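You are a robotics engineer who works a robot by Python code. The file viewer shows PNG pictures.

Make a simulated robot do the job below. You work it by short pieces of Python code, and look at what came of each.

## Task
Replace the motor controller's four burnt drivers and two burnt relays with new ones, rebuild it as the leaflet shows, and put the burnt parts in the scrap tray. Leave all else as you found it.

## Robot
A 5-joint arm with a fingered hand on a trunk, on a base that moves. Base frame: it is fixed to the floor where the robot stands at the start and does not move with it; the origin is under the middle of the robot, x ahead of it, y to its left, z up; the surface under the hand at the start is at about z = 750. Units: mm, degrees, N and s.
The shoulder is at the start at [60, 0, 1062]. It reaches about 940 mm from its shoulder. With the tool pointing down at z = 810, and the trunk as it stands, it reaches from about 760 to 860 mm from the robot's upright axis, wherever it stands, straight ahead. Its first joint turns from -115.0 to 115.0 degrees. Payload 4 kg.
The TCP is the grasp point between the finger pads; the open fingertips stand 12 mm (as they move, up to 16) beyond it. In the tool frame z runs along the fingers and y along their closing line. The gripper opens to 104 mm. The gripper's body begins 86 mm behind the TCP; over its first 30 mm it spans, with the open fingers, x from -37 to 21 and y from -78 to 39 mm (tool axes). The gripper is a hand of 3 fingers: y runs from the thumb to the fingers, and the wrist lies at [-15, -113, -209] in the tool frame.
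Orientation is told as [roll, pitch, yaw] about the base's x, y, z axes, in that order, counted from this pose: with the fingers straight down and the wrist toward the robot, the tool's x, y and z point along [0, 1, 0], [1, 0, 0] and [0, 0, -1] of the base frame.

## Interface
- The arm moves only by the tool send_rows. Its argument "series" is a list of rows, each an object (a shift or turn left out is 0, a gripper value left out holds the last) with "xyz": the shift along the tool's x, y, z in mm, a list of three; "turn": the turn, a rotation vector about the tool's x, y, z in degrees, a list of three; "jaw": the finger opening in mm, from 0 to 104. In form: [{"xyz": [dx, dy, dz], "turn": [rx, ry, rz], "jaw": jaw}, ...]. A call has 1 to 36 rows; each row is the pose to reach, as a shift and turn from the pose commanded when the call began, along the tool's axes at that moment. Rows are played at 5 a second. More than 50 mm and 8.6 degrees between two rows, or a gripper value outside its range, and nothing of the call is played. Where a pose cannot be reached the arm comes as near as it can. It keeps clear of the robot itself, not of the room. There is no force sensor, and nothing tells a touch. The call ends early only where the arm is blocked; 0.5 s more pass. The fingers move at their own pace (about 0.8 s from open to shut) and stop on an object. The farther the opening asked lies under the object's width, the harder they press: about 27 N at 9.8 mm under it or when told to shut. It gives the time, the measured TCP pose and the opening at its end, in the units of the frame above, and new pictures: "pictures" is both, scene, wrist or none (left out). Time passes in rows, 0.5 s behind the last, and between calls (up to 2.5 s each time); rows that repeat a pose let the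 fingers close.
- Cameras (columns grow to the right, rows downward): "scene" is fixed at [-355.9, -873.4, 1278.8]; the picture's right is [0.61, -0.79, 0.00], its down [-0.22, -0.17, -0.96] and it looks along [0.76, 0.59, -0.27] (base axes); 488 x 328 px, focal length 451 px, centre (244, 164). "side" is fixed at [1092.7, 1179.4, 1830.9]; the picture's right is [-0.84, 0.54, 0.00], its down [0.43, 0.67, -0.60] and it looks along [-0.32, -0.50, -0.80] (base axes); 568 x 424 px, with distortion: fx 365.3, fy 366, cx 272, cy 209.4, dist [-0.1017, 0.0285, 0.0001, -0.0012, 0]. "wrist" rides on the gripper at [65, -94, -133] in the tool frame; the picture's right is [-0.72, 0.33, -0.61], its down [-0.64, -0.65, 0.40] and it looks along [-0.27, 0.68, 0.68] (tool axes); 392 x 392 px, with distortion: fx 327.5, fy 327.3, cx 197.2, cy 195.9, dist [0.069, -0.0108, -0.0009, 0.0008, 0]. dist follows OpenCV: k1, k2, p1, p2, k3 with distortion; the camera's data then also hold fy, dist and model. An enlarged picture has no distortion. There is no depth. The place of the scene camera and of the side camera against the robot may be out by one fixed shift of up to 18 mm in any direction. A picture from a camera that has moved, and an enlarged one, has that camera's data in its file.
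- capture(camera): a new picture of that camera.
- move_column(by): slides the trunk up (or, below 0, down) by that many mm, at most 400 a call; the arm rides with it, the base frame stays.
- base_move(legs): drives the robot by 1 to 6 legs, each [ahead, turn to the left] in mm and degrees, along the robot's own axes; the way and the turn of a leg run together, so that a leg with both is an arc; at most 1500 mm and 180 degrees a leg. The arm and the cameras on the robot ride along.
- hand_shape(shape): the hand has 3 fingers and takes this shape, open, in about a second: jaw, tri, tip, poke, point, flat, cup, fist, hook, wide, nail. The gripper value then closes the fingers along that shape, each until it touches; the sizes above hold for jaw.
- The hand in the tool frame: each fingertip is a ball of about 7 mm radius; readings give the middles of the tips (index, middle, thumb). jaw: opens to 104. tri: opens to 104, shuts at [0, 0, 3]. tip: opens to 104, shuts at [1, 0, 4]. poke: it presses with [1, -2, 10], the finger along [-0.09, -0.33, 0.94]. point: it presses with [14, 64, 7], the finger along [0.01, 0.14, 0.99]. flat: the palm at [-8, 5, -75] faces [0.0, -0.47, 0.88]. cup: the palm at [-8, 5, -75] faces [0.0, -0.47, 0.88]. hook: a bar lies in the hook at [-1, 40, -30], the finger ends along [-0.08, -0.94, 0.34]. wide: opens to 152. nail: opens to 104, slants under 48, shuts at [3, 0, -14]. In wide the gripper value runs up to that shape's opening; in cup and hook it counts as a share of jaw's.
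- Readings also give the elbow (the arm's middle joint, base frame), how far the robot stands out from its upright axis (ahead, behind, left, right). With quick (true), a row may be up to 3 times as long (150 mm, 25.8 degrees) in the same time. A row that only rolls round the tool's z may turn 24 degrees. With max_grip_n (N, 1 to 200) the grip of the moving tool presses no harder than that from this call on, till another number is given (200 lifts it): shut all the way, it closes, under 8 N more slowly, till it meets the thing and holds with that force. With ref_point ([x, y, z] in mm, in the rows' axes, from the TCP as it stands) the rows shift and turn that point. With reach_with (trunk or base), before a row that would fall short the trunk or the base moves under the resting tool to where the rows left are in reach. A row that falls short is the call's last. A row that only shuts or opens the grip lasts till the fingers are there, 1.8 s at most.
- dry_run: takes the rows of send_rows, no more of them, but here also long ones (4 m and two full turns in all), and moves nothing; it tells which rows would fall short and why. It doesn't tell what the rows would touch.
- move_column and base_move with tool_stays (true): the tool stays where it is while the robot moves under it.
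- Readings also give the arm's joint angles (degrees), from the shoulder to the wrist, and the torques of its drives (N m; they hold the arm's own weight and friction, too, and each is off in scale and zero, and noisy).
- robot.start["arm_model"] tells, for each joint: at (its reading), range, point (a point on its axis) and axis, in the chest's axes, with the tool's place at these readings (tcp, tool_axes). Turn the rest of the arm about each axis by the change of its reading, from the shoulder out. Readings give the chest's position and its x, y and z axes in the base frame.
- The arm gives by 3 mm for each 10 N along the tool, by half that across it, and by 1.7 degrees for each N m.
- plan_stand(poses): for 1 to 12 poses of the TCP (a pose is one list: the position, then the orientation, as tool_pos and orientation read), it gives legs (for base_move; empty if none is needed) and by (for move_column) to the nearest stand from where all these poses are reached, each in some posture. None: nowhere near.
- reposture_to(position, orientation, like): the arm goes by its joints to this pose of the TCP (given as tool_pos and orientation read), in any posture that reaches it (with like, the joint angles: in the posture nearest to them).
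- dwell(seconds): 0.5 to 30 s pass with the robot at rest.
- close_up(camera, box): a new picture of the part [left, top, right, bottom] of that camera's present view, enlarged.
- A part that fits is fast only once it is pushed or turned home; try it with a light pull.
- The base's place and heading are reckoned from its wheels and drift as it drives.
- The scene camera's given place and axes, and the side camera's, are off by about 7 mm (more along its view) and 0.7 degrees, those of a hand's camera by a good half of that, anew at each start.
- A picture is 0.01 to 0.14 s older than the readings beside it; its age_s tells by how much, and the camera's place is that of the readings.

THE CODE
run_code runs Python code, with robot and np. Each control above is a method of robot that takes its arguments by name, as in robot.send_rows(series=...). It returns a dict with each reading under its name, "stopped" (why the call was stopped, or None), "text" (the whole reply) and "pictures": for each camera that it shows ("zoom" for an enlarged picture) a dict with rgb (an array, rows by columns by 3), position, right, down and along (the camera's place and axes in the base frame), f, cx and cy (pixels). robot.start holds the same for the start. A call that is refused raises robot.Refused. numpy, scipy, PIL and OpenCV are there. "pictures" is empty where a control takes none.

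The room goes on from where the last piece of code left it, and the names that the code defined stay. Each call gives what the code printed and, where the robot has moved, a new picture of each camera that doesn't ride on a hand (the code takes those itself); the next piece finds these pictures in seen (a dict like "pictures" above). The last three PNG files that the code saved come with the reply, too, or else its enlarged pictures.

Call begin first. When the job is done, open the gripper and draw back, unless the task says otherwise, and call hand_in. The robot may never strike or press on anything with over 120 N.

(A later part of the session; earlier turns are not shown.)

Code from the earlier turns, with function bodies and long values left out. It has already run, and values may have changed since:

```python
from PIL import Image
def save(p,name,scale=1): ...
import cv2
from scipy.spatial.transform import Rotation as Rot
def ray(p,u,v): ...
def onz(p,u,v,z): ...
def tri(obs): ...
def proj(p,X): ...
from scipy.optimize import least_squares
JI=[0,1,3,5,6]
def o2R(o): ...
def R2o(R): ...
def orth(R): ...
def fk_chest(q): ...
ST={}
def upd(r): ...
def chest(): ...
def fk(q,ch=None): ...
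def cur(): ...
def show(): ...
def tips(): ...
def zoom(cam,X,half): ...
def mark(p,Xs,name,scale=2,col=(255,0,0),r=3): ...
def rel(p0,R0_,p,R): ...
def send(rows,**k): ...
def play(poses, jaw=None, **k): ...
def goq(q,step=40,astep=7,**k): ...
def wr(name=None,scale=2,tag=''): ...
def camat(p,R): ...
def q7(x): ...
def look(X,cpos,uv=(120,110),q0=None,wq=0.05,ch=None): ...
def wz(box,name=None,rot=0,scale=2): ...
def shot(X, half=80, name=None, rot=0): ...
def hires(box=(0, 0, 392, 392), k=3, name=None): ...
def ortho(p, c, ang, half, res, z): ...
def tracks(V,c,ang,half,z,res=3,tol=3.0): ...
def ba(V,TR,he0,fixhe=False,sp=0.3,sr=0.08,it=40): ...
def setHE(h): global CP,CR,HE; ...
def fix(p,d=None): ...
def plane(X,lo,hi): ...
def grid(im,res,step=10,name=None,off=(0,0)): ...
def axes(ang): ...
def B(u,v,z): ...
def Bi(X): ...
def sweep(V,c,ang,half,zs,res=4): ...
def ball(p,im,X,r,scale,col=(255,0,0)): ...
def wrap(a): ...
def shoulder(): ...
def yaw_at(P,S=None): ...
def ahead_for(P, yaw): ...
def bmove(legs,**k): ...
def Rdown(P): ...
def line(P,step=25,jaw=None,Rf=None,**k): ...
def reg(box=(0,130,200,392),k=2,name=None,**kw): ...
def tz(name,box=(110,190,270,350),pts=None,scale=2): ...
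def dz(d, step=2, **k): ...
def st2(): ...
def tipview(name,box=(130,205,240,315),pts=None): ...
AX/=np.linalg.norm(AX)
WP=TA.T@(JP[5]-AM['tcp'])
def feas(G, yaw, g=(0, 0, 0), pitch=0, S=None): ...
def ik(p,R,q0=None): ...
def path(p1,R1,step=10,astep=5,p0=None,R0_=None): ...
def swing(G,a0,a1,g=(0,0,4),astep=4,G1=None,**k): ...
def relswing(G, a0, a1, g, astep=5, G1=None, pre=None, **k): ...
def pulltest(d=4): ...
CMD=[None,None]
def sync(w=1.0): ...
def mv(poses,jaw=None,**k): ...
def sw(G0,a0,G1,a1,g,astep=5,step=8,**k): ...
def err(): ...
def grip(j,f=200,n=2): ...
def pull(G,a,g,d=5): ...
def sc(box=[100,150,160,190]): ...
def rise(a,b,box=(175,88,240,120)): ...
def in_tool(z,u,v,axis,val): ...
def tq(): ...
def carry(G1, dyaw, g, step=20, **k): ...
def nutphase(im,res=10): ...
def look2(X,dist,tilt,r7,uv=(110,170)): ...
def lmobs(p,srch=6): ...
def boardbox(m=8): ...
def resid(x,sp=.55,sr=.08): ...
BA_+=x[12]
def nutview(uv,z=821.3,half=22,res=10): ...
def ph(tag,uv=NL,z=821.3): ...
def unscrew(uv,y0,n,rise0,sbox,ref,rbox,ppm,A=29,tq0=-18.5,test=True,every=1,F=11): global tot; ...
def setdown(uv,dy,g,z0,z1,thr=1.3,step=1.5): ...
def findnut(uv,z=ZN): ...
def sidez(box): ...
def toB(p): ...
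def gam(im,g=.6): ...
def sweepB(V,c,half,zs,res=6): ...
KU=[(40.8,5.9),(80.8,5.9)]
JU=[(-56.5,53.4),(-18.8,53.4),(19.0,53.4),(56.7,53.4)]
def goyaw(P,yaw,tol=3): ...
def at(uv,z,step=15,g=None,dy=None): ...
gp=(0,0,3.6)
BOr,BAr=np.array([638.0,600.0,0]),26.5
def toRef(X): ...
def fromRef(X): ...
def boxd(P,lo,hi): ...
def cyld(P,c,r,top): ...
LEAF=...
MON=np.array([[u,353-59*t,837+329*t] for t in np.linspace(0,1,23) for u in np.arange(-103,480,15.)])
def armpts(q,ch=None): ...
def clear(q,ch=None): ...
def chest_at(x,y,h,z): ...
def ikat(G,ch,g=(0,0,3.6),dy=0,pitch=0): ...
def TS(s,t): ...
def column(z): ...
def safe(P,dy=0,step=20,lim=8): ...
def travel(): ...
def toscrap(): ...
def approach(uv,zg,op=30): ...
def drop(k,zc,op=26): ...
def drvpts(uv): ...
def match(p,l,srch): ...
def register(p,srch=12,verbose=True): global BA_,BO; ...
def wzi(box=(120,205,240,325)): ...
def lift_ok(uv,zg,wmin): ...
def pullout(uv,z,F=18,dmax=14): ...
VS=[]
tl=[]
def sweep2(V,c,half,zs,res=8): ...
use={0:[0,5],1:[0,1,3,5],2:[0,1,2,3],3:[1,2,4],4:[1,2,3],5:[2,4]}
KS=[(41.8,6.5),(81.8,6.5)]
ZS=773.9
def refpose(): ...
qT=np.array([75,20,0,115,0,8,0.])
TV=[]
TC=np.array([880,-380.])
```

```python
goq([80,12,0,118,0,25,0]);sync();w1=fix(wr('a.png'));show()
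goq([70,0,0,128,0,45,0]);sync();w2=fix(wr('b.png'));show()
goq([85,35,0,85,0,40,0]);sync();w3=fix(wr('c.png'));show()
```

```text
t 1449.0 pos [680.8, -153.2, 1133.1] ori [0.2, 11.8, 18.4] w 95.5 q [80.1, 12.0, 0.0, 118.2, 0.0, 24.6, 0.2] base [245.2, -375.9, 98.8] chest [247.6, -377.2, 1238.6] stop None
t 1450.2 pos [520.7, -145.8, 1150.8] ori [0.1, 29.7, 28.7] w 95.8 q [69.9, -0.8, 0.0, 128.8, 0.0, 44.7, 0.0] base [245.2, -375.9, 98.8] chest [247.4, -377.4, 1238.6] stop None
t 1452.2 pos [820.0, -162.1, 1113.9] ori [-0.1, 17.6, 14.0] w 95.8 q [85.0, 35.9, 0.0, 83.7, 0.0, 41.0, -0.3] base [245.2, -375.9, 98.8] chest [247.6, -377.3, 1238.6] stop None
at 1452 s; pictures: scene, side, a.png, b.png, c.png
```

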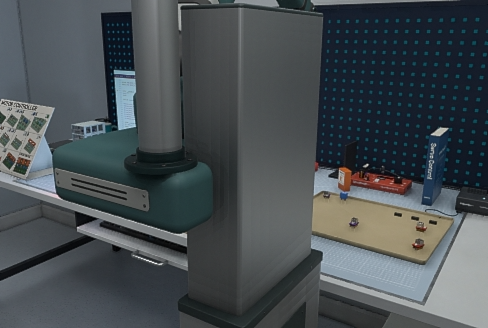

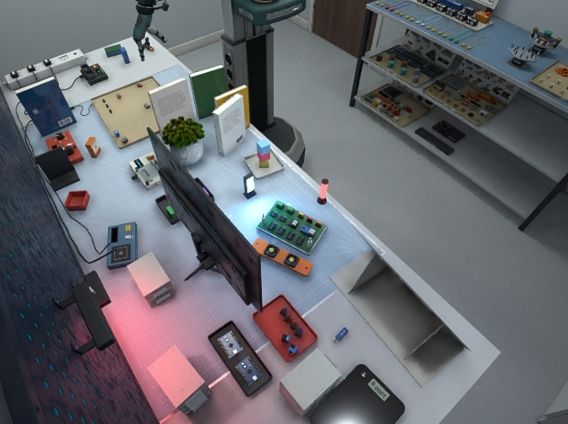

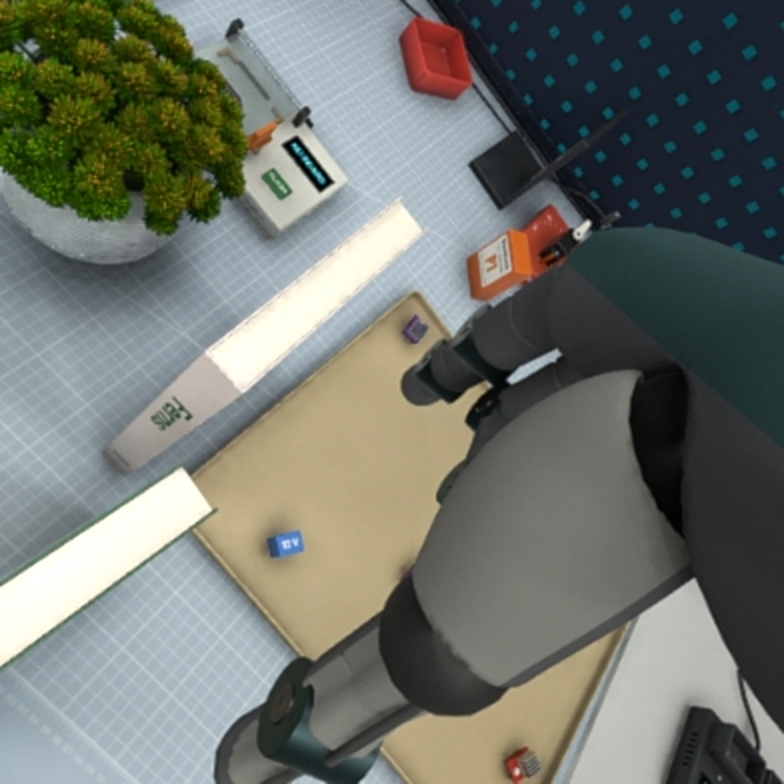

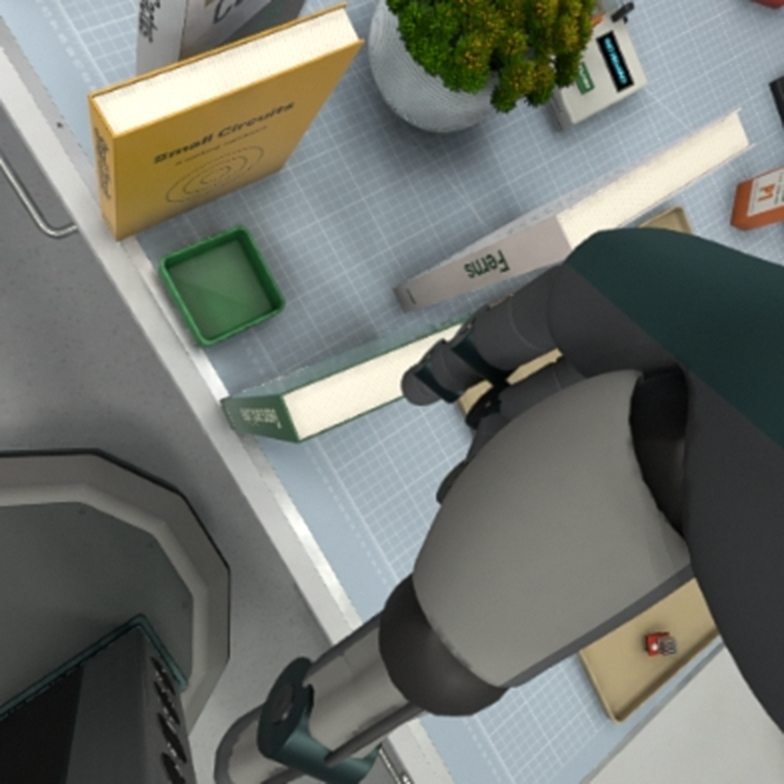

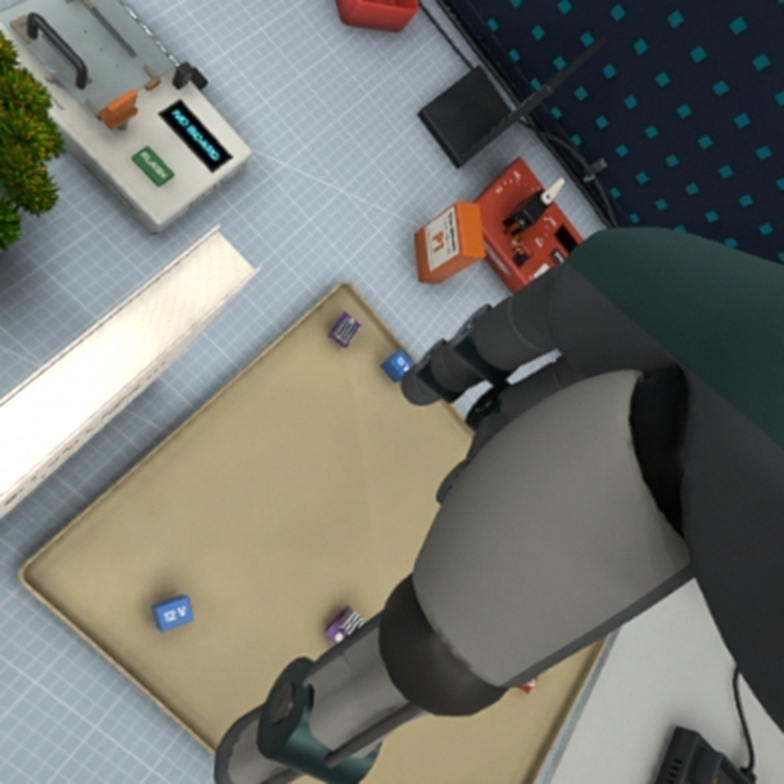

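```python
def T2(*o): X,e=tri([(p,u/2,v/2) for p,u,v in o]);return X,e
print('ferns far R',T2((w1,426,230),(w2,751,143),(w3,260,268)))
print('ferns far L',T2((w1,402,198),(w2,741,110),(w3,218,226)))
print('ferns near R',T2((w1,243,392),(w2,573,248)),'near L',T2((w1,205,350),(w2,556,214)),'base',onz(w1,125/2,473/2,751),onz(w2,405/2,310/2,751))
print('green base',onz(w2,237/2,433/2,751),onz(w2,222/2,400/2,751))
gb=onz(w2,237/2,433/2,751);o,w_=ray(w2,299/2,441/2);t_=(gb[:2]-o[:2])@w_[:2]/(w_[:2]@w_[:2]);gt_=o+t_*w_;print('green top',gt_)
print('green far',onz(w1,216/2,510/2,gt_[2]),onz(w1,182/2,467/2,gt_[2]))
print('orange',T2((w1,508,230),(w3,456,203)),onz(w3,422/2,283/2,751))
print('table edge',[onz(w2,u/2,v/2,750) for u,v in[(130,290),(350,640)]],'handle',onz(w2,55/2,232/2,650))
```

```text
ferns far R (array([901.86, -79.13, 992.37]), array([0.87, 0.71, 1.1 ]))
ferns far L (array([894.61, -56.35, 997.02]), array([0.66, 0.63, 0.03]))
ferns near R (array([ 739.91, -102.39,  992.45]), array([1.48, 1.48])) near L (array([734.69, -78.7 , 994.41]), array([0.42, 0.42])) base [ 737.09 -101.51  751.  ] [ 735.   -102.05  751.  ]
green base [ 550.83 -148.91  751.  ] [ 549.71 -118.67  751.  ]
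green top [ 552.45 -146.46  960.71]
green far [ 707.83 -144.89  960.71] [ 706.23 -118.2   960.71]
orange (array([1196.14, -102.03,  814.79]), array([1.55, 1.55])) [1162.22 -146.64  751.  ]
table edge [array([516.93, -11.99, 750.  ]), array([ 574.78, -357.62,  750.  ])] handle [485.17  69.43 650.  ]
at 1452 s; pictures: none, as the robot has not moved
```

```python
def slab(a,b,th,top):
    a=np.array(a,float);b=np.array(b,float);d=(b-a)/np.linalg.norm(b-a);n=np.array([-d[1],d[0]])
    return toRef(np.array([[*(a+(b-a)*t+n*s),z] for t in np.linspace(0,1,16) for s in(0,th) for z in np.linspace(755,top,20)]))
FERN=slab((737,-102),(902,-79),24,995);GREEN=slab((551,-149),(708,-145),28,962);ORANGE=slab((1162,-147),(1200,-140),45,816)
PARTS={n:[toRef(np.array([x,y,0.])),a-(BA_-BAr)] for n,(x,y,a) in dict(P1=(885,-326,1),P2=(1045,-138,195),R1=(869,-519,-17),R2=(986,-483,92),Ka=(1071,-192,0),Kb=(801,-223,65)).items()}
def part(n): return fromRef(PARTS[n][0])[:2],PARTS[n][1]+(BA_-BAr)
def setpart(n,xy,a): PARTS[n]=[toRef(np.array([xy[0],xy[1],0.])),a-(BA_-BAr)]
def clear(q,ch=None):
    P,r=armpts(q,ch);X=toRef(P);b=Bi(P);dm=lambda A,C:np.linalg.norm(A[:,None]-C,axis=2).min(1)
    D=dict(leaf=dm(X,LEAF),mon=dm(b,MON),lamp=cyld(X,[484,565],15,875),light=cyld(X,[692,385],30,860),blocks=cyld(X,[565,295],35,875),books=boxd(X,[490,-60,700],[760,200,975]),plant=cyld(X,[810,90],110,985),fern=dm(X,FERN),green=dm(X,GREEN),orange=dm(X,ORANGE))
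    return {k:int((d-r).min()) for k,d in D.items() if (d-r).min()<70}
EDGE=toRef(np.array([[516.9,-12,0],[574.8,-357.6,0]]))[:,:2]
def edgedist(xy):
    X=toRef(np.array([xy[0],xy[1],0.]))[:2];d=EDGE[0]-EDGE[1];d/=np.linalg.norm(d);return (X-EDGE[0])@np.array([-d[1],d[0]])
def stand(P,yaw,psi,r,h):
    a=np.radians(yaw-psi);S=np.array(P[:2])-r*np.array([np.cos(a),np.sin(a)])-15.1*np.array([-np.sin(a),np.cos(a)]);hh=np.radians(h)
    return S-60*np.array([np.cos(hh),np.sin(hh)])
def trial(P,yaw,psi,r,h,cz,zs=(772,810,870)):
    b=stand(P,yaw,psi,r,h);ch=chest_at(*b,h,cz);print('base',b,h,'edge %.0f'%edgedist(b))
    for z in zs:
        q,e=ikat([P[0],P[1],z],ch,gp,psi);print('   ',z,q[JI],round(e,1),clear(q,ch))
    return b
P,a=part('Ka')
for r,cz in[(785,1100),(785,1150),(770,1150)]: trial(P,a,0,r,76,cz)
print(edgedist(ST['robot x, y, heading'][:2]))
```

```text
base [ 271.48 -265.32] 76 edge 284
    772 [76.   80.64 37.38 24.98 -0.  ] 0.0 {'fern': 56, 'orange': 57}
    810 [76.   75.52 41.17 26.3  -0.  ] 0.0 {'fern': 56, 'orange': 61}
    870 [76.   69.07 43.83 30.1  -0.  ] 0.0 {'fern': 57}
base [ 271.48 -265.32] 76 edge 284
    772 [76.   89.58 27.87 25.54 -0.  ] 0.0 {'fern': 56, 'orange': 57}
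    810 [76.   82.48 35.71 24.8  -0.  ] 0.0 {'fern': 56, 'orange': 61}
    870 [76.   74.32 41.87 26.81 -0.  ] 0.0 {'fern': 57}
base [ 286.48 -265.32] 76 edge 269
    772 [76.   83.44 40.47 19.08 -0.  ] 0.0 {'fern': 56, 'orange': 57}
    810 [76.   77.66 45.59 19.74 -0.  ] 0.0 {'fern': 56, 'orange': 61}
    870 [76.   70.13 50.31 22.56 -0.  ] 0.0 {'fern': 57}
328.093306731122
at 1452 s; pictures: none, as the robot has not moved
```

```python
qT=np.array([78,18,0,117,0,8,0.])
def travelpose(j1=78):
    if ST['chest position'][2]<1225: column(1240)
    q=qT.copy();q[0]=j1;goq(q,35,7);sync()
def drive(b,h):
    x,y,h0=ST['robot x, y, heading'];d=np.array(b)-[x,y];L=np.linalg.norm(d);a=np.degrees(np.arctan2(d[1],d[0]))
    if abs(wrap(a-90))>90:a=wrap(a+180);L=-L
    legs=[l for l in [[0,wrap(a-h0)],[L,0],[0,0 if h is None else wrap(h-a)]] if abs(l[0])+abs(l[1])>.7]
    print('legs',np.array(legs).tolist());bmove(legs);sync();print('base',ST['robot x, y, heading'],'wanted',b,h)
grip(36);travelpose();b=stand(P,a,0,775,76);drive(b,None)
def w3(xy,z): return np.array([xy[0],xy[1],z],float)
def toyaw(P,yaw,step=20): return safe(P,wrap(yaw-yaw_at(P)),step)
print(safe(w3((950,-260),1060)));column(1130)
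print(safe(w3(P+[-20,-20],880)));sync(.6);KV=[fix(shot(w3(P,772),45,'a.png'))]
print(safe(w3(P+[-30,-5],830),-18));sync(.6);KV.append(fix(shot(w3(P,772),45,'b.png')))
print(safe(w3(P+[-25,-25],815),12));sync(.6);KV.append(fix(shot(w3(P,772),45,'c.png')))
```

```text
legs [[0.0, -26.965901976072956], [116.3830481340724, 0.0]]
base [288.9, -264.6, 72.0] wanted [ 281.48 -265.32] None
{}
{'fern': 56}
{'fern': 51}
{'fern': 32}
at 1467 s; pictures: scene, side, a.png, b.png, c.png
```

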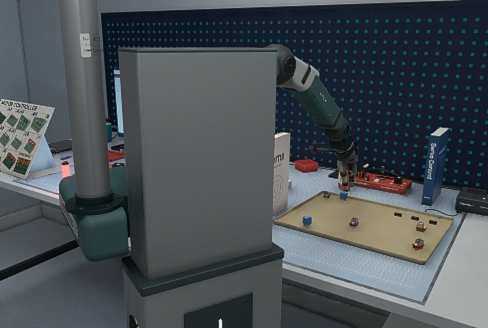

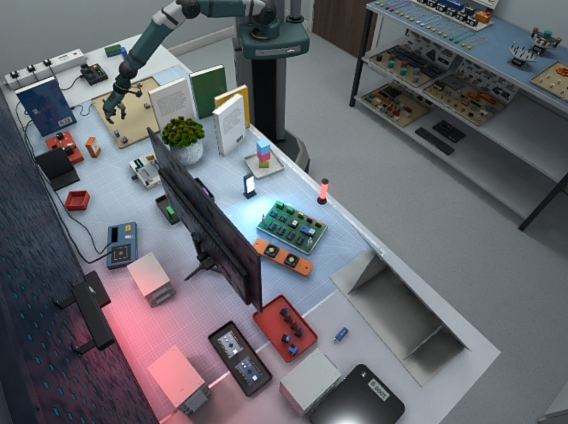

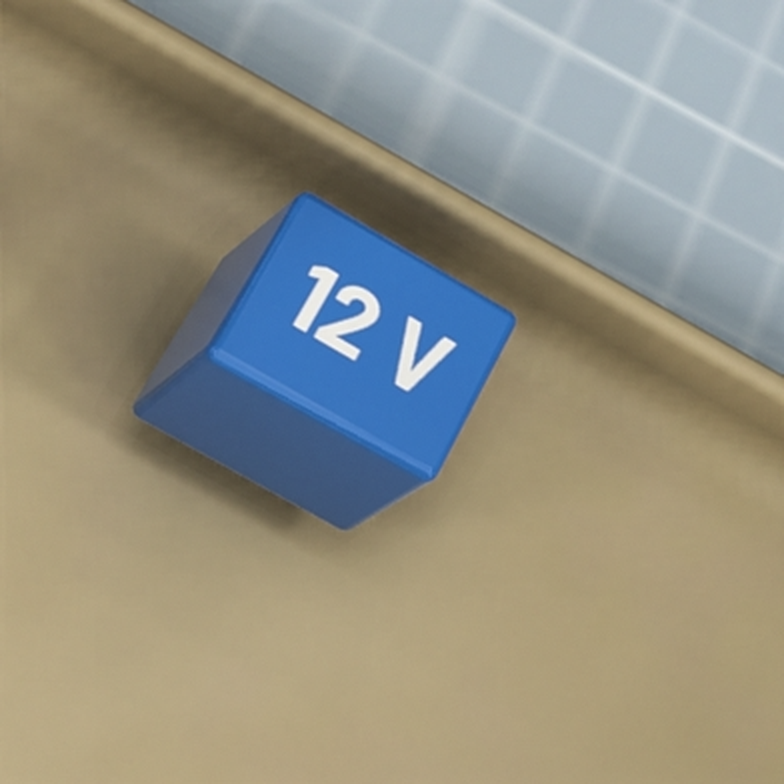

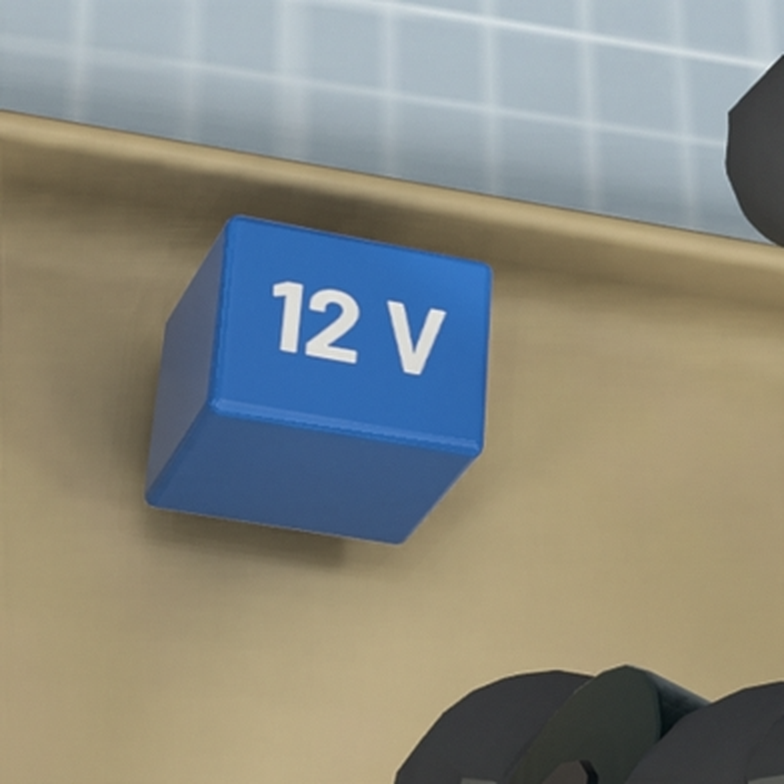

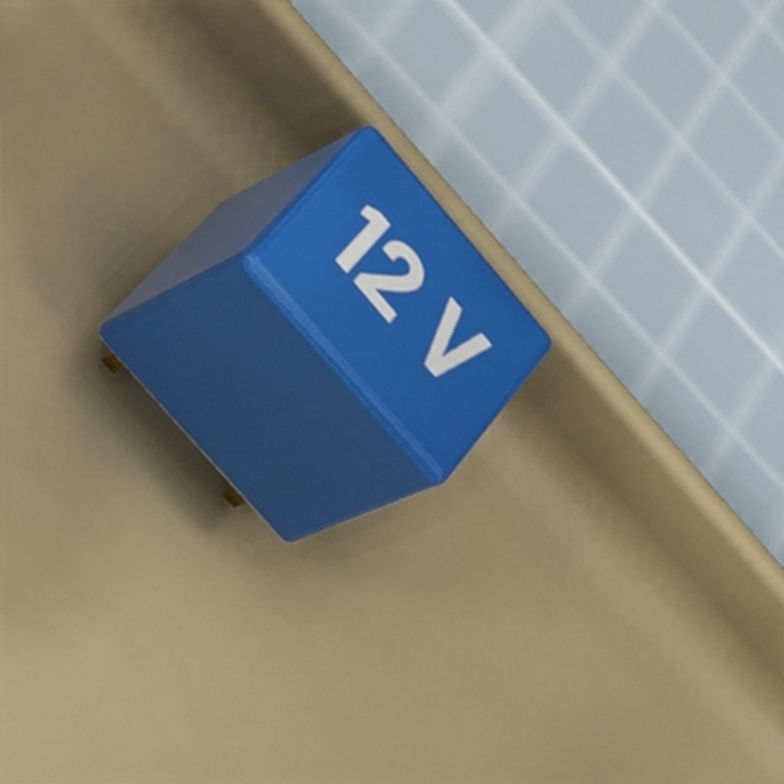

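```python
def boxedges(lo,hi,r=0.,sil=False,w=1.,only=None):
    lo=np.array(lo,float);hi=np.array(hi,float);E=[]
    for a in range(3):
        b,c=[k for k in range(3) if k!=a]
        for sb in(-1,1):
            for sc_ in(-1,1):
                A=np.zeros(3);A[b]=(hi[b]-r if sb>0 else lo[b]+r);A[c]=(hi[c]-r if sc_>0 else lo[c]+r);Bq=A.copy();A[a]=lo[a]+r;Bq[a]=hi[a]-r
                n1=np.zeros(3);n1[b]=sb;n2=np.zeros(3);n2[c]=sc_
                if only is None or only(n1,n2):E.append((A,Bq,n1,n2,r,sil,w))
    return E
def relay_model(W=21,D=16.6,H=19.5):
    bx=[((-W/2,-D/2,0),(W/2,D/2,H))]
    return dict(boxes=bx,edges=boxedges(*bx[0],r=.8,sil=True),blades=[((s*6.9-.8,-4.8,-6),(s*6.9+.8,4.8,0)) for s in(-1,1)],feat='blue')
def partR(x): return Rot.from_euler('z',x[5]-90,degrees=True).as_matrix()@Rot.from_rotvec(np.radians([x[3],x[4],0])).as_matrix()
def samples(M,o,ds=1.0):
    # o: camera in part frame -> points, directions
    P=[];D=[];N=[];Wt=[]
    for A,Bq,n1,n2,r,sil,w in M['edges']:
        L=np.linalg.norm(Bq-A);d=(Bq-A)/L;mid=(A+Bq)/2;v=(o-mid)/np.linalg.norm(o-mid);f1,f2=n1@v,n2@v
        if max(f1,f2)<0.02:continue
        if min(f1,f2)>0 and sil:continue
        n=np.cross(d,v);n/=np.linalg.norm(n);n*=np.sign(n@(n1+n2)) or 1
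        off=r*n if min(f1,f2)<=0 else r*(n1+n2)/np.sqrt(2)
        for t in np.arange(.7,L-.6,ds):P.append(A+d*t+off);D.append(d);N.append(n);Wt.append(w)
    P,D,N,Wt=map(np.array,(P,D,N,Wt));vis=np.ones(len(P),bool);V=o-P;V/=np.linalg.norm(V,axis=1)[:,None]
    for lo,hi in M['boxes']:
        t1=(np.array(lo)+.3-P)/V;t2=(np.array(hi)-.3-P)/V;tn=np.minimum(t1,t2).max(1);tf=np.maximum(t1,t2).min(1);vis&=~((tn<tf)&(tf>1.5))
    return P[vis],D[vis],N[vis],Wt[vis]
from scipy.ndimage import map_coordinates,gaussian_filter1d
def featim(p,kind):
    im=np.asarray(p['rgb']).astype('f4')
    if kind=='blue':
        f=(im[...,2]-im[...,0])/(im[...,2]+im[...,0]+12)-.8*np.maximum(0,im[...,1]-.85*im[...,2])/(im[...,2]+im[...,1]+12);return [np.clip(f,0,.3)*300]
    return [np.sqrt(im[...,k])*12 for k in range(3)]
def findedges(p,M,R,t,rng):
    o=R.T@(p['position']-t);P,D,N,Wt=samples(M,o);X=P@R.T+t;uv=proj(p,X);d2=proj(p,X+.3*D@R.T)-uv;d2/=np.linalg.norm(d2,axis=1)[:,None];n2=np.stack([-d2[:,1],d2[:,0]],1)
    n2*=np.sign(((proj(p,X+.3*N@R.T)-uv)*n2).sum(1))[:,None]
    ppm=p['f']/np.linalg.norm(o);s=np.arange(-rng*ppm-3,rng*ppm+3.1,.5)
    F=p.setdefault('_'+M['feat'],None) or featim(p,M['feat']);p['_'+M['feat']]=F
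    prof=[]
    for f in F:
        acc=0
        for k in(-1.5,0,1.5):
            q=uv[:,None]+s[None,:,None]*n2[:,None]+k*d2[:,None];acc=acc+map_coordinates(f,[q[...,1],q[...,0]],order=1,mode='nearest')/3
        prof.append(gaussian_filter1d(acc,1.6,axis=1,order=1)*2)
    g=np.maximum(0,-prof[0]) if M['feat']=='blue' else np.linalg.norm(prof,axis=0)
    sc_=g*np.exp(-.5*(s/(rng*ppm*.8))**2);sc_[:,:5]=0;sc_[:,-5:]=0;k=sc_.argmax(1);i=np.arange(len(k));k=np.clip(k,1,len(s)-2)
    a,b,c=g[i,k-1],g[i,k],g[i,k+1];off=s[k]+.25*np.clip((a-c)/np.minimum(a-2*b+c,-1e-6),-2,2)
    H,W=p['rgb'].shape[:2];ok=(b>M.get('thr',3))&(b>=a)&(b>=c)&(uv[:,0]>3)&(uv[:,0]<W-4)&(uv[:,1]>3)&(uv[:,1]<H-4)
    if 'mask' in p: ok&=p['mask'][np.clip(uv[:,1].astype(int),0,H-1),np.clip(uv[:,0].astype(int),0,W-1)]>0
    return P[ok],(uv+off[:,None]*n2)[ok],n2[ok],Wt[ok],ppm
def fitpart(V,M,x0,sig,rngs=(2.5,1.2,.7,.4,.4),xp=None,verbose=True):
    # x = px,py,pz,rx,ry,yaw in the cameras' frame
    x=np.array(x0,float);xp=np.array(x0 if xp is None else xp,float);sig=np.array(sig,float)
    for rg in rngs:
        ob=[(p,*findedges(p,M,partR(x),x[:3],rg)) for p in V]
        def res(x):
            R=partR(x);e=np.concatenate([((proj(p,P@R.T+x[:3])-U)*N).sum(1)/ppm*w for p,P,U,N,w,ppm in ob if len(P)])/(.06+.12*rg)
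            return np.r_[e/(1+e**2)**.25,(x-xp)/sig*3]
        s=least_squares(res,x);x=s.x
    e=s.fun[:-6]
    if verbose:print('fit',x,'n',len(e),'inl',int((abs(e)<1).sum()),'sd',3*np.sqrt(np.diag(np.linalg.inv(s.jac.T@s.jac))))
    return x
def overlay(p,M,x,scale=2,extra=None,g=.8):
    im=cv2.resize(gam(np.asarray(p['rgb']),g),None,fx=scale,fy=scale,interpolation=cv2.INTER_CUBIC);R=partR(x)
    P=samples(M,R.T@(p['position']-x[:3]),.8)[0]
    for u,v in proj(p,P@R.T+x[:3]):cv2.circle(im,(int((u+.5)*scale*16-8),int((v+.5)*scale*16-8)),14,(0,255,0),-1,cv2.LINE_AA,4)
    for lo,hi in M['blades']:
        c=np.array([[lo[0],lo[1],lo[2]],[hi[0],lo[1],lo[2]],[hi[0],hi[1],lo[2]],[lo[0],hi[1],lo[2]]])
        cv2.polylines(im,[((proj(p,c@R.T+x[:3])+.5)*scale*16-8).astype('i4')],True,(255,0,255),1,cv2.LINE_AA,4)
    for c in (extra or []): cv2.polylines(im,[((proj(p,c)+.5)*scale*16-8).astype('i4')],True,(255,255,0),1,cv2.LINE_AA,4)
    return im
c0,e_=tri([(KV[0],368/2,336/2),(KV[1],353/2,333/2),(KV[2],400/2,304/2)]);print(c0,e_)
MK=relay_model()
# size from single views (pose per view free in position)
def tot_cost(W,D,H):
    M=relay_model(W,D,H);c=0
    for p,x in zip(KV,XS):
        x=fitpart([p],M,x,[3,3,1,.01,.01,3],rngs=(.5,),verbose=False);P,U,N,w,ppm=findedges(p,M,partR(x),x[:3],.5);e=((proj(p,P@partR(x).T+x[:3])-U)*N).sum(1)/ppm;c+=np.minimum(e**2,.04).mean()
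    return c
XS=[fitpart([p],MK,[c0[0],c0[1],c0[2]-19.5,0,0,0],[3,3,1,.01,.01,5]) for p in KV]
from scipy.optimize import minimize
s=minimize(lambda d:tot_cost(*d),[21,16.6,19.5],method='Nelder-Mead',options=dict(xatol=.03,fatol=1e-5,maxfev=90));print(s.x,np.sqrt(s.fun/3))
MK=relay_model(*s.x);XS=[fitpart([p],MK,x,[3,3,1,.01,.01,5]) for p,x in zip(KV,XS)]
Image.fromarray(np.hstack([overlay(p,MK,x,1.3) for p,x in zip(KV,XS)])).save('a.png')
```

```text
[1071.23 -186.45  778.95] [0.3  0.29 0.21]
fit [1071.55 -186.97  759.44    0.      0.      4.34] n 45 inl 45 sd [0.45 0.21 0.9  0.01 0.01 0.7 ]
fit [1071.64 -186.97  760.16   -0.      0.      4.46] n 51 inl 40 sd [0.5  0.28 0.88 0.01 0.01 0.92]
fit [1071.55 -186.68  760.06   -0.     -0.      4.03] n 52 inl 45 sd [0.69 0.25 0.81 0.01 0.01 0.76]
[18.91 17.36 20.68] 0.02487698085031835
fit [1071.54 -187.71  759.55    0.      0.      4.64] n 57 inl 56 sd [0.33 0.17 0.83 0.01 0.01 0.57]
fit [1071.81 -187.71  760.07   -0.     -0.      4.67] n 50 inl 50 sd [0.42 0.26 0.88 0.01 0.01 0.76]
fit [1071.76 -187.48  759.87   -0.     -0.      4.99] n 45 inl 39 sd [0.6  0.24 0.85 0.01 0.01 0.8 ]
at 1467 s; pictures: a.png
```

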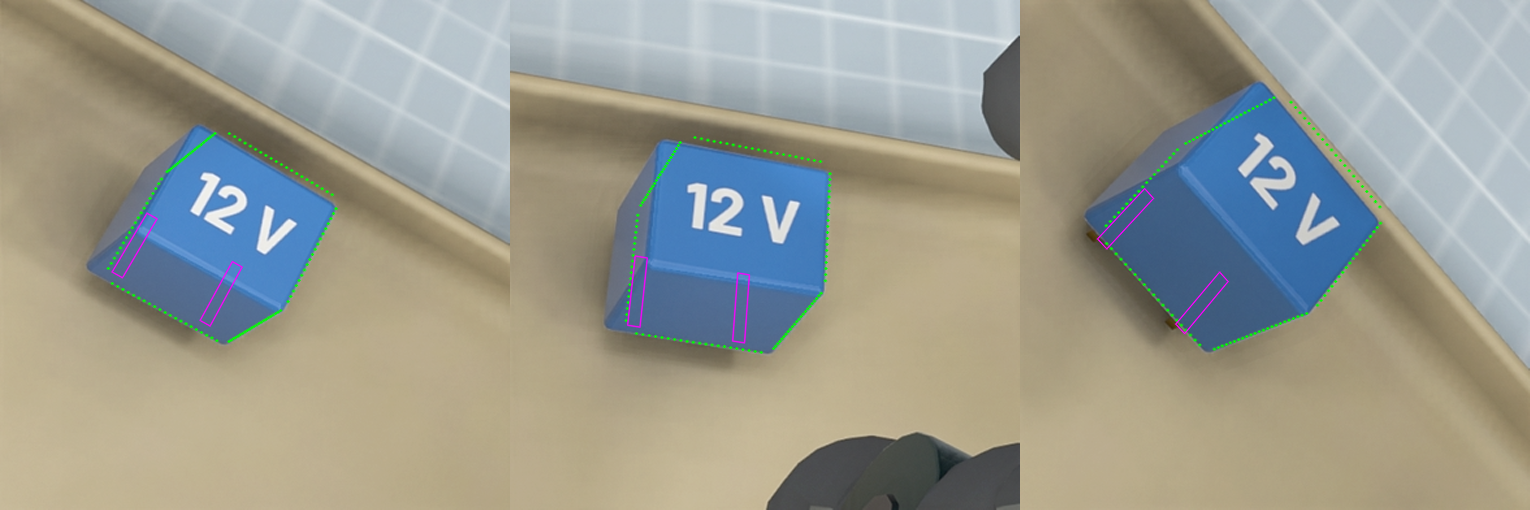

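```python
dims=np.array([21,16.6,19.5]);XS=[np.array([1071.4,-186.5,759.5,0,0,4.3]) for p in KV]
for rg in(1.5,1,.7,.5,.4,.4):
    MK=relay_model(*dims);MK['feat']='rgb';MK['thr']=2
    ob=[findedges(p,MK,partR(x),x[:3],rg) for p,x in zip(KV,XS)]
    def res(y):
        out=[]
        for k,(p,(P,U,N,w,ppm)) in enumerate(zip(KV,ob)):
            x=np.array([*(y[4:7]+y[7+3*k:10+3*k]),0,0,y[3]]);e=((proj(p,(P*y[:3]/dims)@partR(x).T+x[:3])-U)*N).sum(1)/ppm/(.05+.1*rg);out.append(e/(1+e**2)**.25)
        return np.r_[np.concatenate(out),y[7:]/.6*2]
    y=least_squares(res,np.r_[dims,XS[0][5],np.mean(XS,0)[:3],np.zeros(9)]).x
    dims=y[:3];XS=[np.array([*(y[4:7]+y[7+3*k:10+3*k]),0,0,y[3]]) for k in range(3)]
print(y);MK=relay_model(*dims);MK['feat']='rgb';MK['thr']=2
Image.fromarray(np.hstack([overlay(p,MK,x,1.3) for p,x in zip(KV,XS)])).save('a.png')
print('rim',tri([(KV[1],20/2,120/2),(KV[0],30/2,5/2)]),onz(KV[2],400/2,150/2,763),onz(KV[1],400/2,185/2,763),onz(KV[0],400/2,178/2,763))
```

```text
[  21.73   16.73   20.17    4.38 1071.12 -186.32  759.86   -0.29   -0.      0.06    0.31   -0.2    -0.08   -0.02    0.2     0.01]
rim (array([1042.6 , -149.64,  847.73]), array([2.34, 2.34])) [1093.63 -180.58  763.  ] [1095.55 -192.32  763.  ] [1092.73 -183.6   763.  ]
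at 1467 s; pictures: a.png
```

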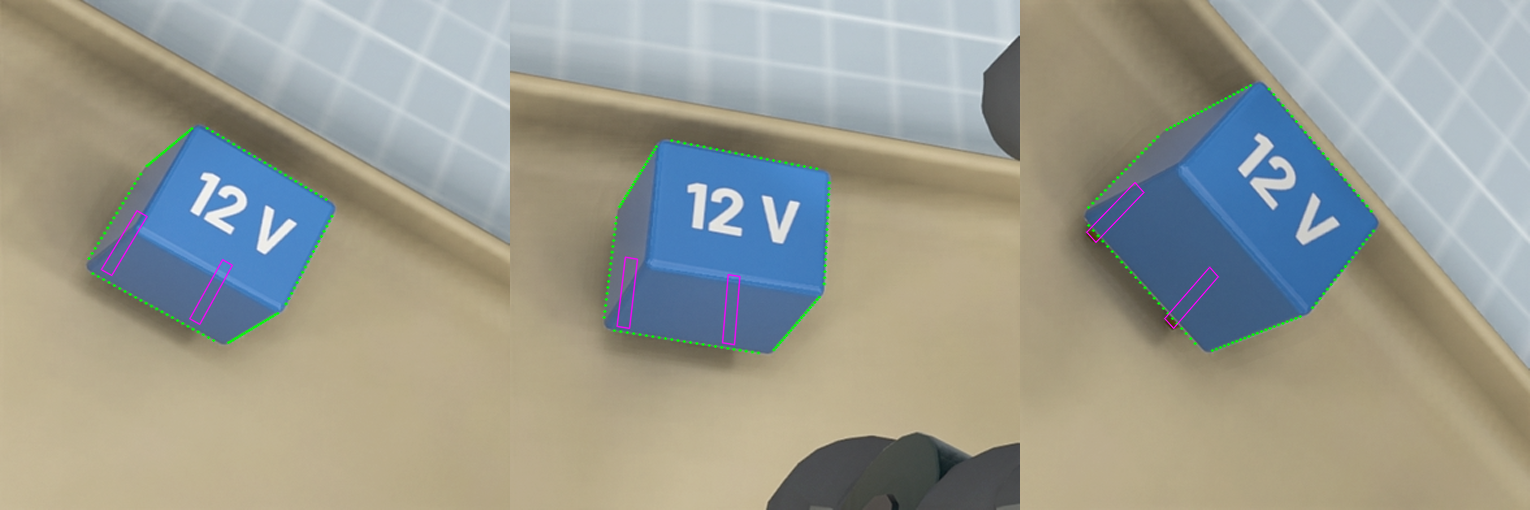

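```python
def inpart(p,x):
    R=partR(x);q=dict(p);q.update(position=R.T@(p['position']-x[:3]),right=R.T@p['right'],down=R.T@p['down'],along=R.T@p['along']);return q
HK=dims[2];MK['tm']=[]
for c,hh in[((-4.6,0),(2.6,4)),((-.9,0),(2.6,4)),((4.6,0),(3.2,4))]:
    t=np.mean([ortho(inpart(p,x),c,90,hh,10,HK)[0].astype('f4')[...,0] for p,x in zip(KV,XS)],0);MK['tm'].append((np.array([*c,HK]),hh,t.astype('f4')))
_fe=findedges
def findedges(p,M,R,t,rng):
    P,U,N,w,ppm=_fe(p,M,R,t,rng)
    for c,hh,T in M.get('tm',[]):
        q=dict(p);q.update(position=R.T@(p['position']-t),right=R.T@p['right'],down=R.T@p['down'],along=R.T@p['along']);s=rng+.6
        g=ortho(q,c,90,(hh[0]+s,hh[1]+s),10,c[2])[0].astype('f4')[...,0];cc=cv2.matchTemplate(g,T,cv2.TM_CCOEFF_NORMED);_,m,_,(x,y)=cv2.minMaxLoc(cc)
        if m<.85 or x in(0,cc.shape[1]-1) or y in(0,cc.shape[0]-1):continue
        dx=.5*(cc[y,x-1]-cc[y,x+1])/(cc[y,x-1]-2*m+cc[y,x+1]);dy=.5*(cc[y-1,x]-cc[y+1,x])/(cc[y-1,x]-2*m+cc[y+1,x])
        u=proj(q,c+[(x+dx+T.shape[1]/2-g.shape[1]/2)/10,-(y+dy+T.shape[0]/2-g.shape[0]/2)/10,0])[0]
        for _ in range(4):P=np.vstack([P,c,c]);U=np.vstack([U,u,u]);N=np.vstack([N,[1,0],[0,1]]);w=np.r_[w,1,1]
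    return P,U,N,w,ppm
def locate(M,x,half=42,zsig=.8,name=None,rngs=(3,2,1.2,.7,.4,.4)):
    p=fix(shot(x[:3]+[0,0,10],half));x=fitpart([p],M,x,[6,6,zsig,.01,.01,8],rngs=rngs)
    if name:Image.fromarray(overlay(p,M,x)).save(name)
    return x,p
def gripat(x,gpart): return x[:3]+partR(x)@np.array(gpart,float)
xk=XS[2].copy();GK=(0,0,HK-5.3)
grip(27);Gk=gripat(xk,GK);toyaw(Gk+[0,0,28],xk[5]);sync(.5);xk,_=locate(MK,xk);Gk=gripat(xk,GK)
toyaw(Gk+[0,0,13],xk[5],6);sync(.4);xk,_=locate(MK,xk);Gk=gripat(xk,GK)
toyaw(Gk,xk[5],4);print(cur()[0]-CMD[0],tq());xk,p0=locate(MK,xk,name='a.png')
def tool2part(x,tool): P,R=tool;return R.T@(x[:3]-P),R.T@partR(x)
print(tool2part(xk,p0['tool']))
```

```text
fit [1070.69 -187.29  759.88   -0.      0.      4.25] n 93 inl 87 sd [0.25 0.16 0.43 0.01 0.01 0.54]
fit [1070.62 -186.87  760.42   -0.      0.      4.36] n 88 inl 81 sd [0.29 0.18 0.43 0.01 0.01 0.63]
[-0.51  1.79 -0.69] [-23.01  -6.48  -0.53]
fit [1070.4  -185.21  760.13   -0.      0.      4.03] n 89 inl 81 sd [0.29 0.18 0.39 0.01 0.01 0.57]
(array([ 0.46,  0.34, 18.07]), array([[-1.  , -0.  , -0.04],
       [-0.  ,  1.  , -0.  ],
       [ 0.04, -0.  , -1.  ]]))
at 1471 s; pictures: scene, side, a.png
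```

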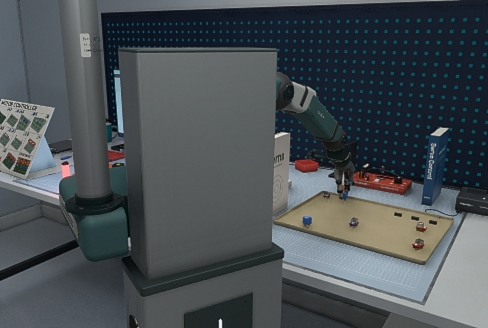

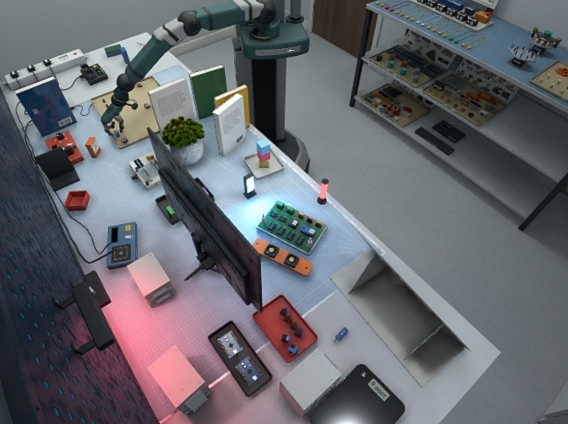

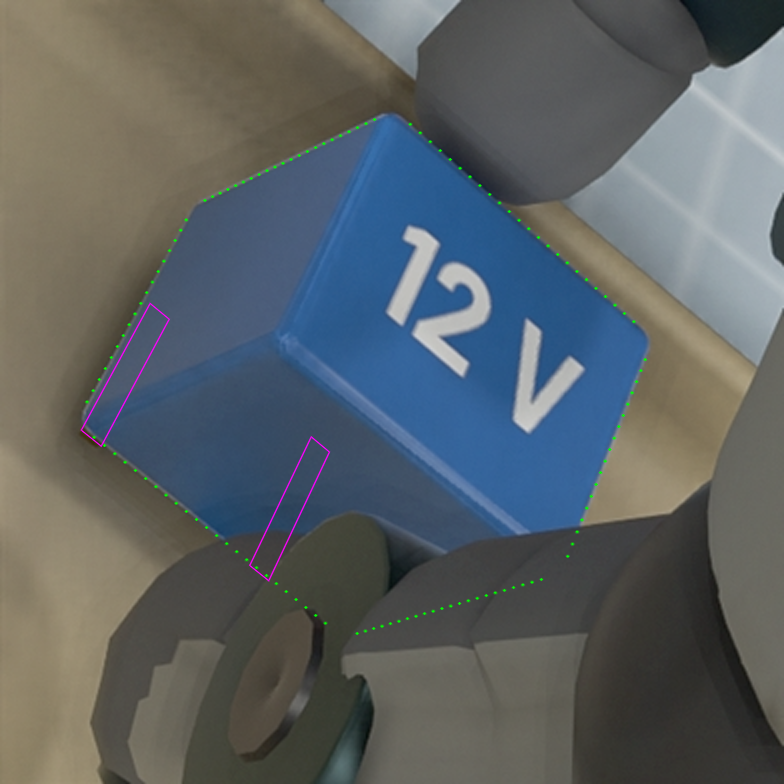

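```python
def xfromR(t,R):
    a=np.degrees(np.arctan2(R[1,1],R[0,1]))
    s=least_squares(lambda y:Rot.from_matrix(partR([0,0,0,*y]).T@R).as_rotvec(),[0,0,a]);return np.r_[t,s.x]
def inhand(M,IH,sig=(1.5,1.5,1.0,5,5,4),name=None,rngs=(2,1.2,.7,.4,.4),half=42):
    P,R=cur();x=xfromR(P+R@IH[0],R@IH[1]);p=fix(shot(x[:3]+[0,0,9],half));x=fitpart([p],M,x,sig,rngs=rngs)
    if name:Image.fromarray(overlay(p,M,x)).save(name)
    t,Q=tool2part(x,p['tool']);print('  in hand',t,'tilt(x,y,z of tool)',np.degrees(Rot.from_matrix(Q@np.diag([-1,1,-1])).as_rotvec()));return (t,Q),p,x
IH=tool2part(xk,p0['tool'])
grip(0,7.9,2);grip(0,10,1);print(ST['gripper_width'],ST['fingertips'],tq())
IH,_,_=inhand(MK,IH,sig=(1.5,1.5,.4,5,5,4),name='a.png')
toyaw(Gk+[0,0,20],xk[5],4);toyaw(Gk+[0,0,70],xk[5],12)
IH,_,_=inhand(MK,IH,sig=(1,1,.4,5,5,4),name='b.png')
save(zoom('scene',Gk+[0,0,45],11),'c.png',1.5)
```

```text
14.3 [[-0.7, 13.7, 4.2], [-8.1, -4.4, -58.1], [0.1, -13.2, 3.6]] [-22.79  -6.8   -0.56]
fit [1071.43 -185.15  760.26   -3.59    0.82    4.35] n 73 inl 68 sd [0.3  0.16 0.33 0.71 0.51 0.71]
  in hand [ 0.45  1.28 17.93] tilt(x,y,z of tool) [ 3.39  3.31 -0.23]
fit [1070.71 -185.8   831.47   -3.12    0.62    4.49] n 80 inl 80 sd [0.26 0.15 0.32 0.67 0.48 0.69]
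  in hand [ 0.38  1.44 17.93] tilt(x,y,z of tool) [ 2.91  3.11 -0.36]
at 1476 s; pictures: scene, side, a.png, b.png, c.png
```

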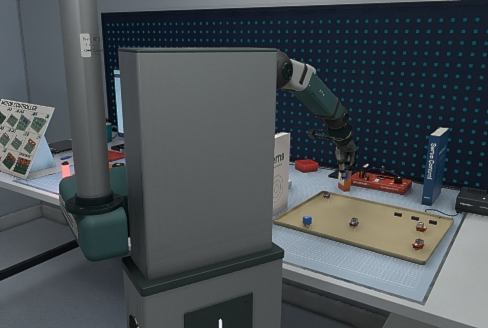

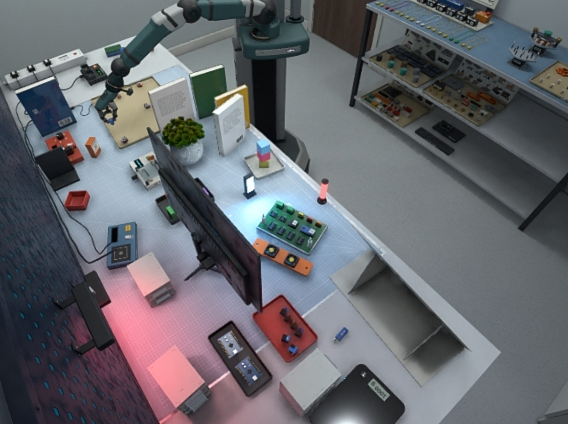

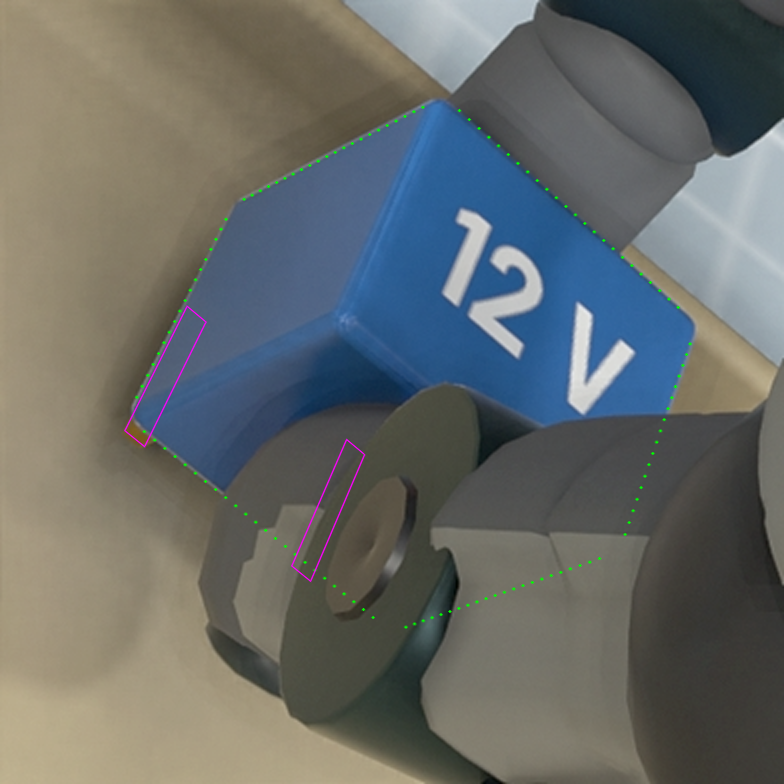

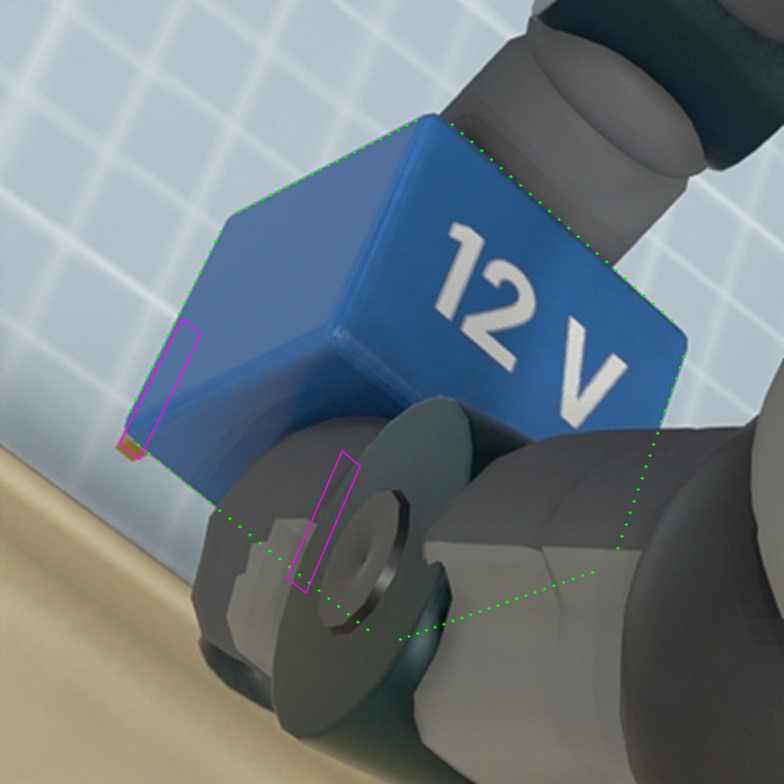

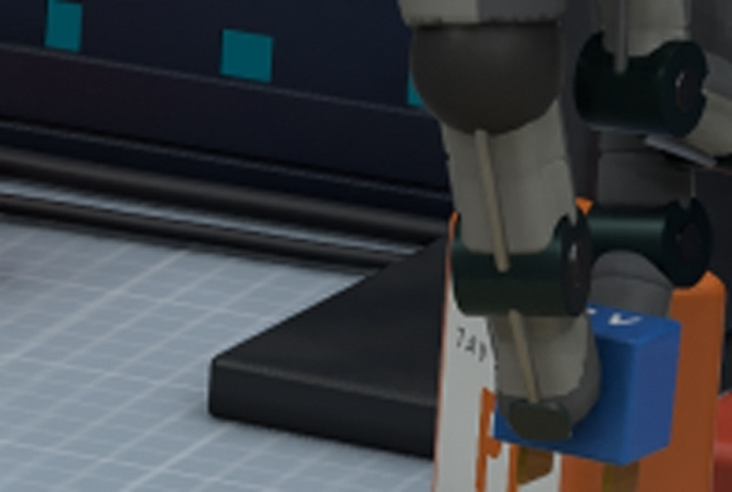

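```python
def toolfor(x,IH):
    R=partR(x)@IH[1].T;return x[:3]-R@IH[0],R
def stand_pose(p,R,rw,h):
    W=p+R@WP;a=(R@AX)[:2];a/=np.linalg.norm(a);hh=np.radians(h);return W[:2]-rw*a-60*np.array([np.cos(hh),np.sin(hh)])
def ahead_pose(p,R):
    W=p+R@WP;a=(R@AX)[:2];a/=np.linalg.norm(a);n=np.array([-a[1],a[0]]);h=np.radians(ST['robot x, y, heading'][2])
    return (W[:2]-shoulder()[:2])@n/(np.array([np.cos(h),np.sin(h)])@n)
def seatx(uv,dzz=0): return np.r_[B(uv[0],uv[1],ZS+dzz),0,0,BA_]
print(safe(w3((960,-250),900),0));column(1240);print(safe(w3((860,-270),1090),0));travelpose(72)
b=stand_pose(*toolfor(seatx(KS[0]),IH),480,103);print(b,edgedist(b));drive(b,None)
goq([72,25,0,112,0,6,0]);column(1160);carry(B(20,10,900),0,gp,25);sync(.7)
h=reg((0,130,220,392),2,name='a.png',srch=25)
```

```text
{'fern': 40}
{}
[124.67 263.5 ] 341.3156412038198
legs [[0.0, 35.27156416656601], [553.1411495265883, 0.0]]
base [124.7, 269.8, 107.1] wanted [124.67 263.5 ] None
reg n=8 err med 0.02 max 0.05 BO [621.22 626.88  -0.26] ang 29.37 tilt [ 0.08 -0.05] TCP [ 31.41  12.83 903.66] ori [-0.25  0.42 -3.26]
at 1492 s; pictures: scene, side, a.png
```

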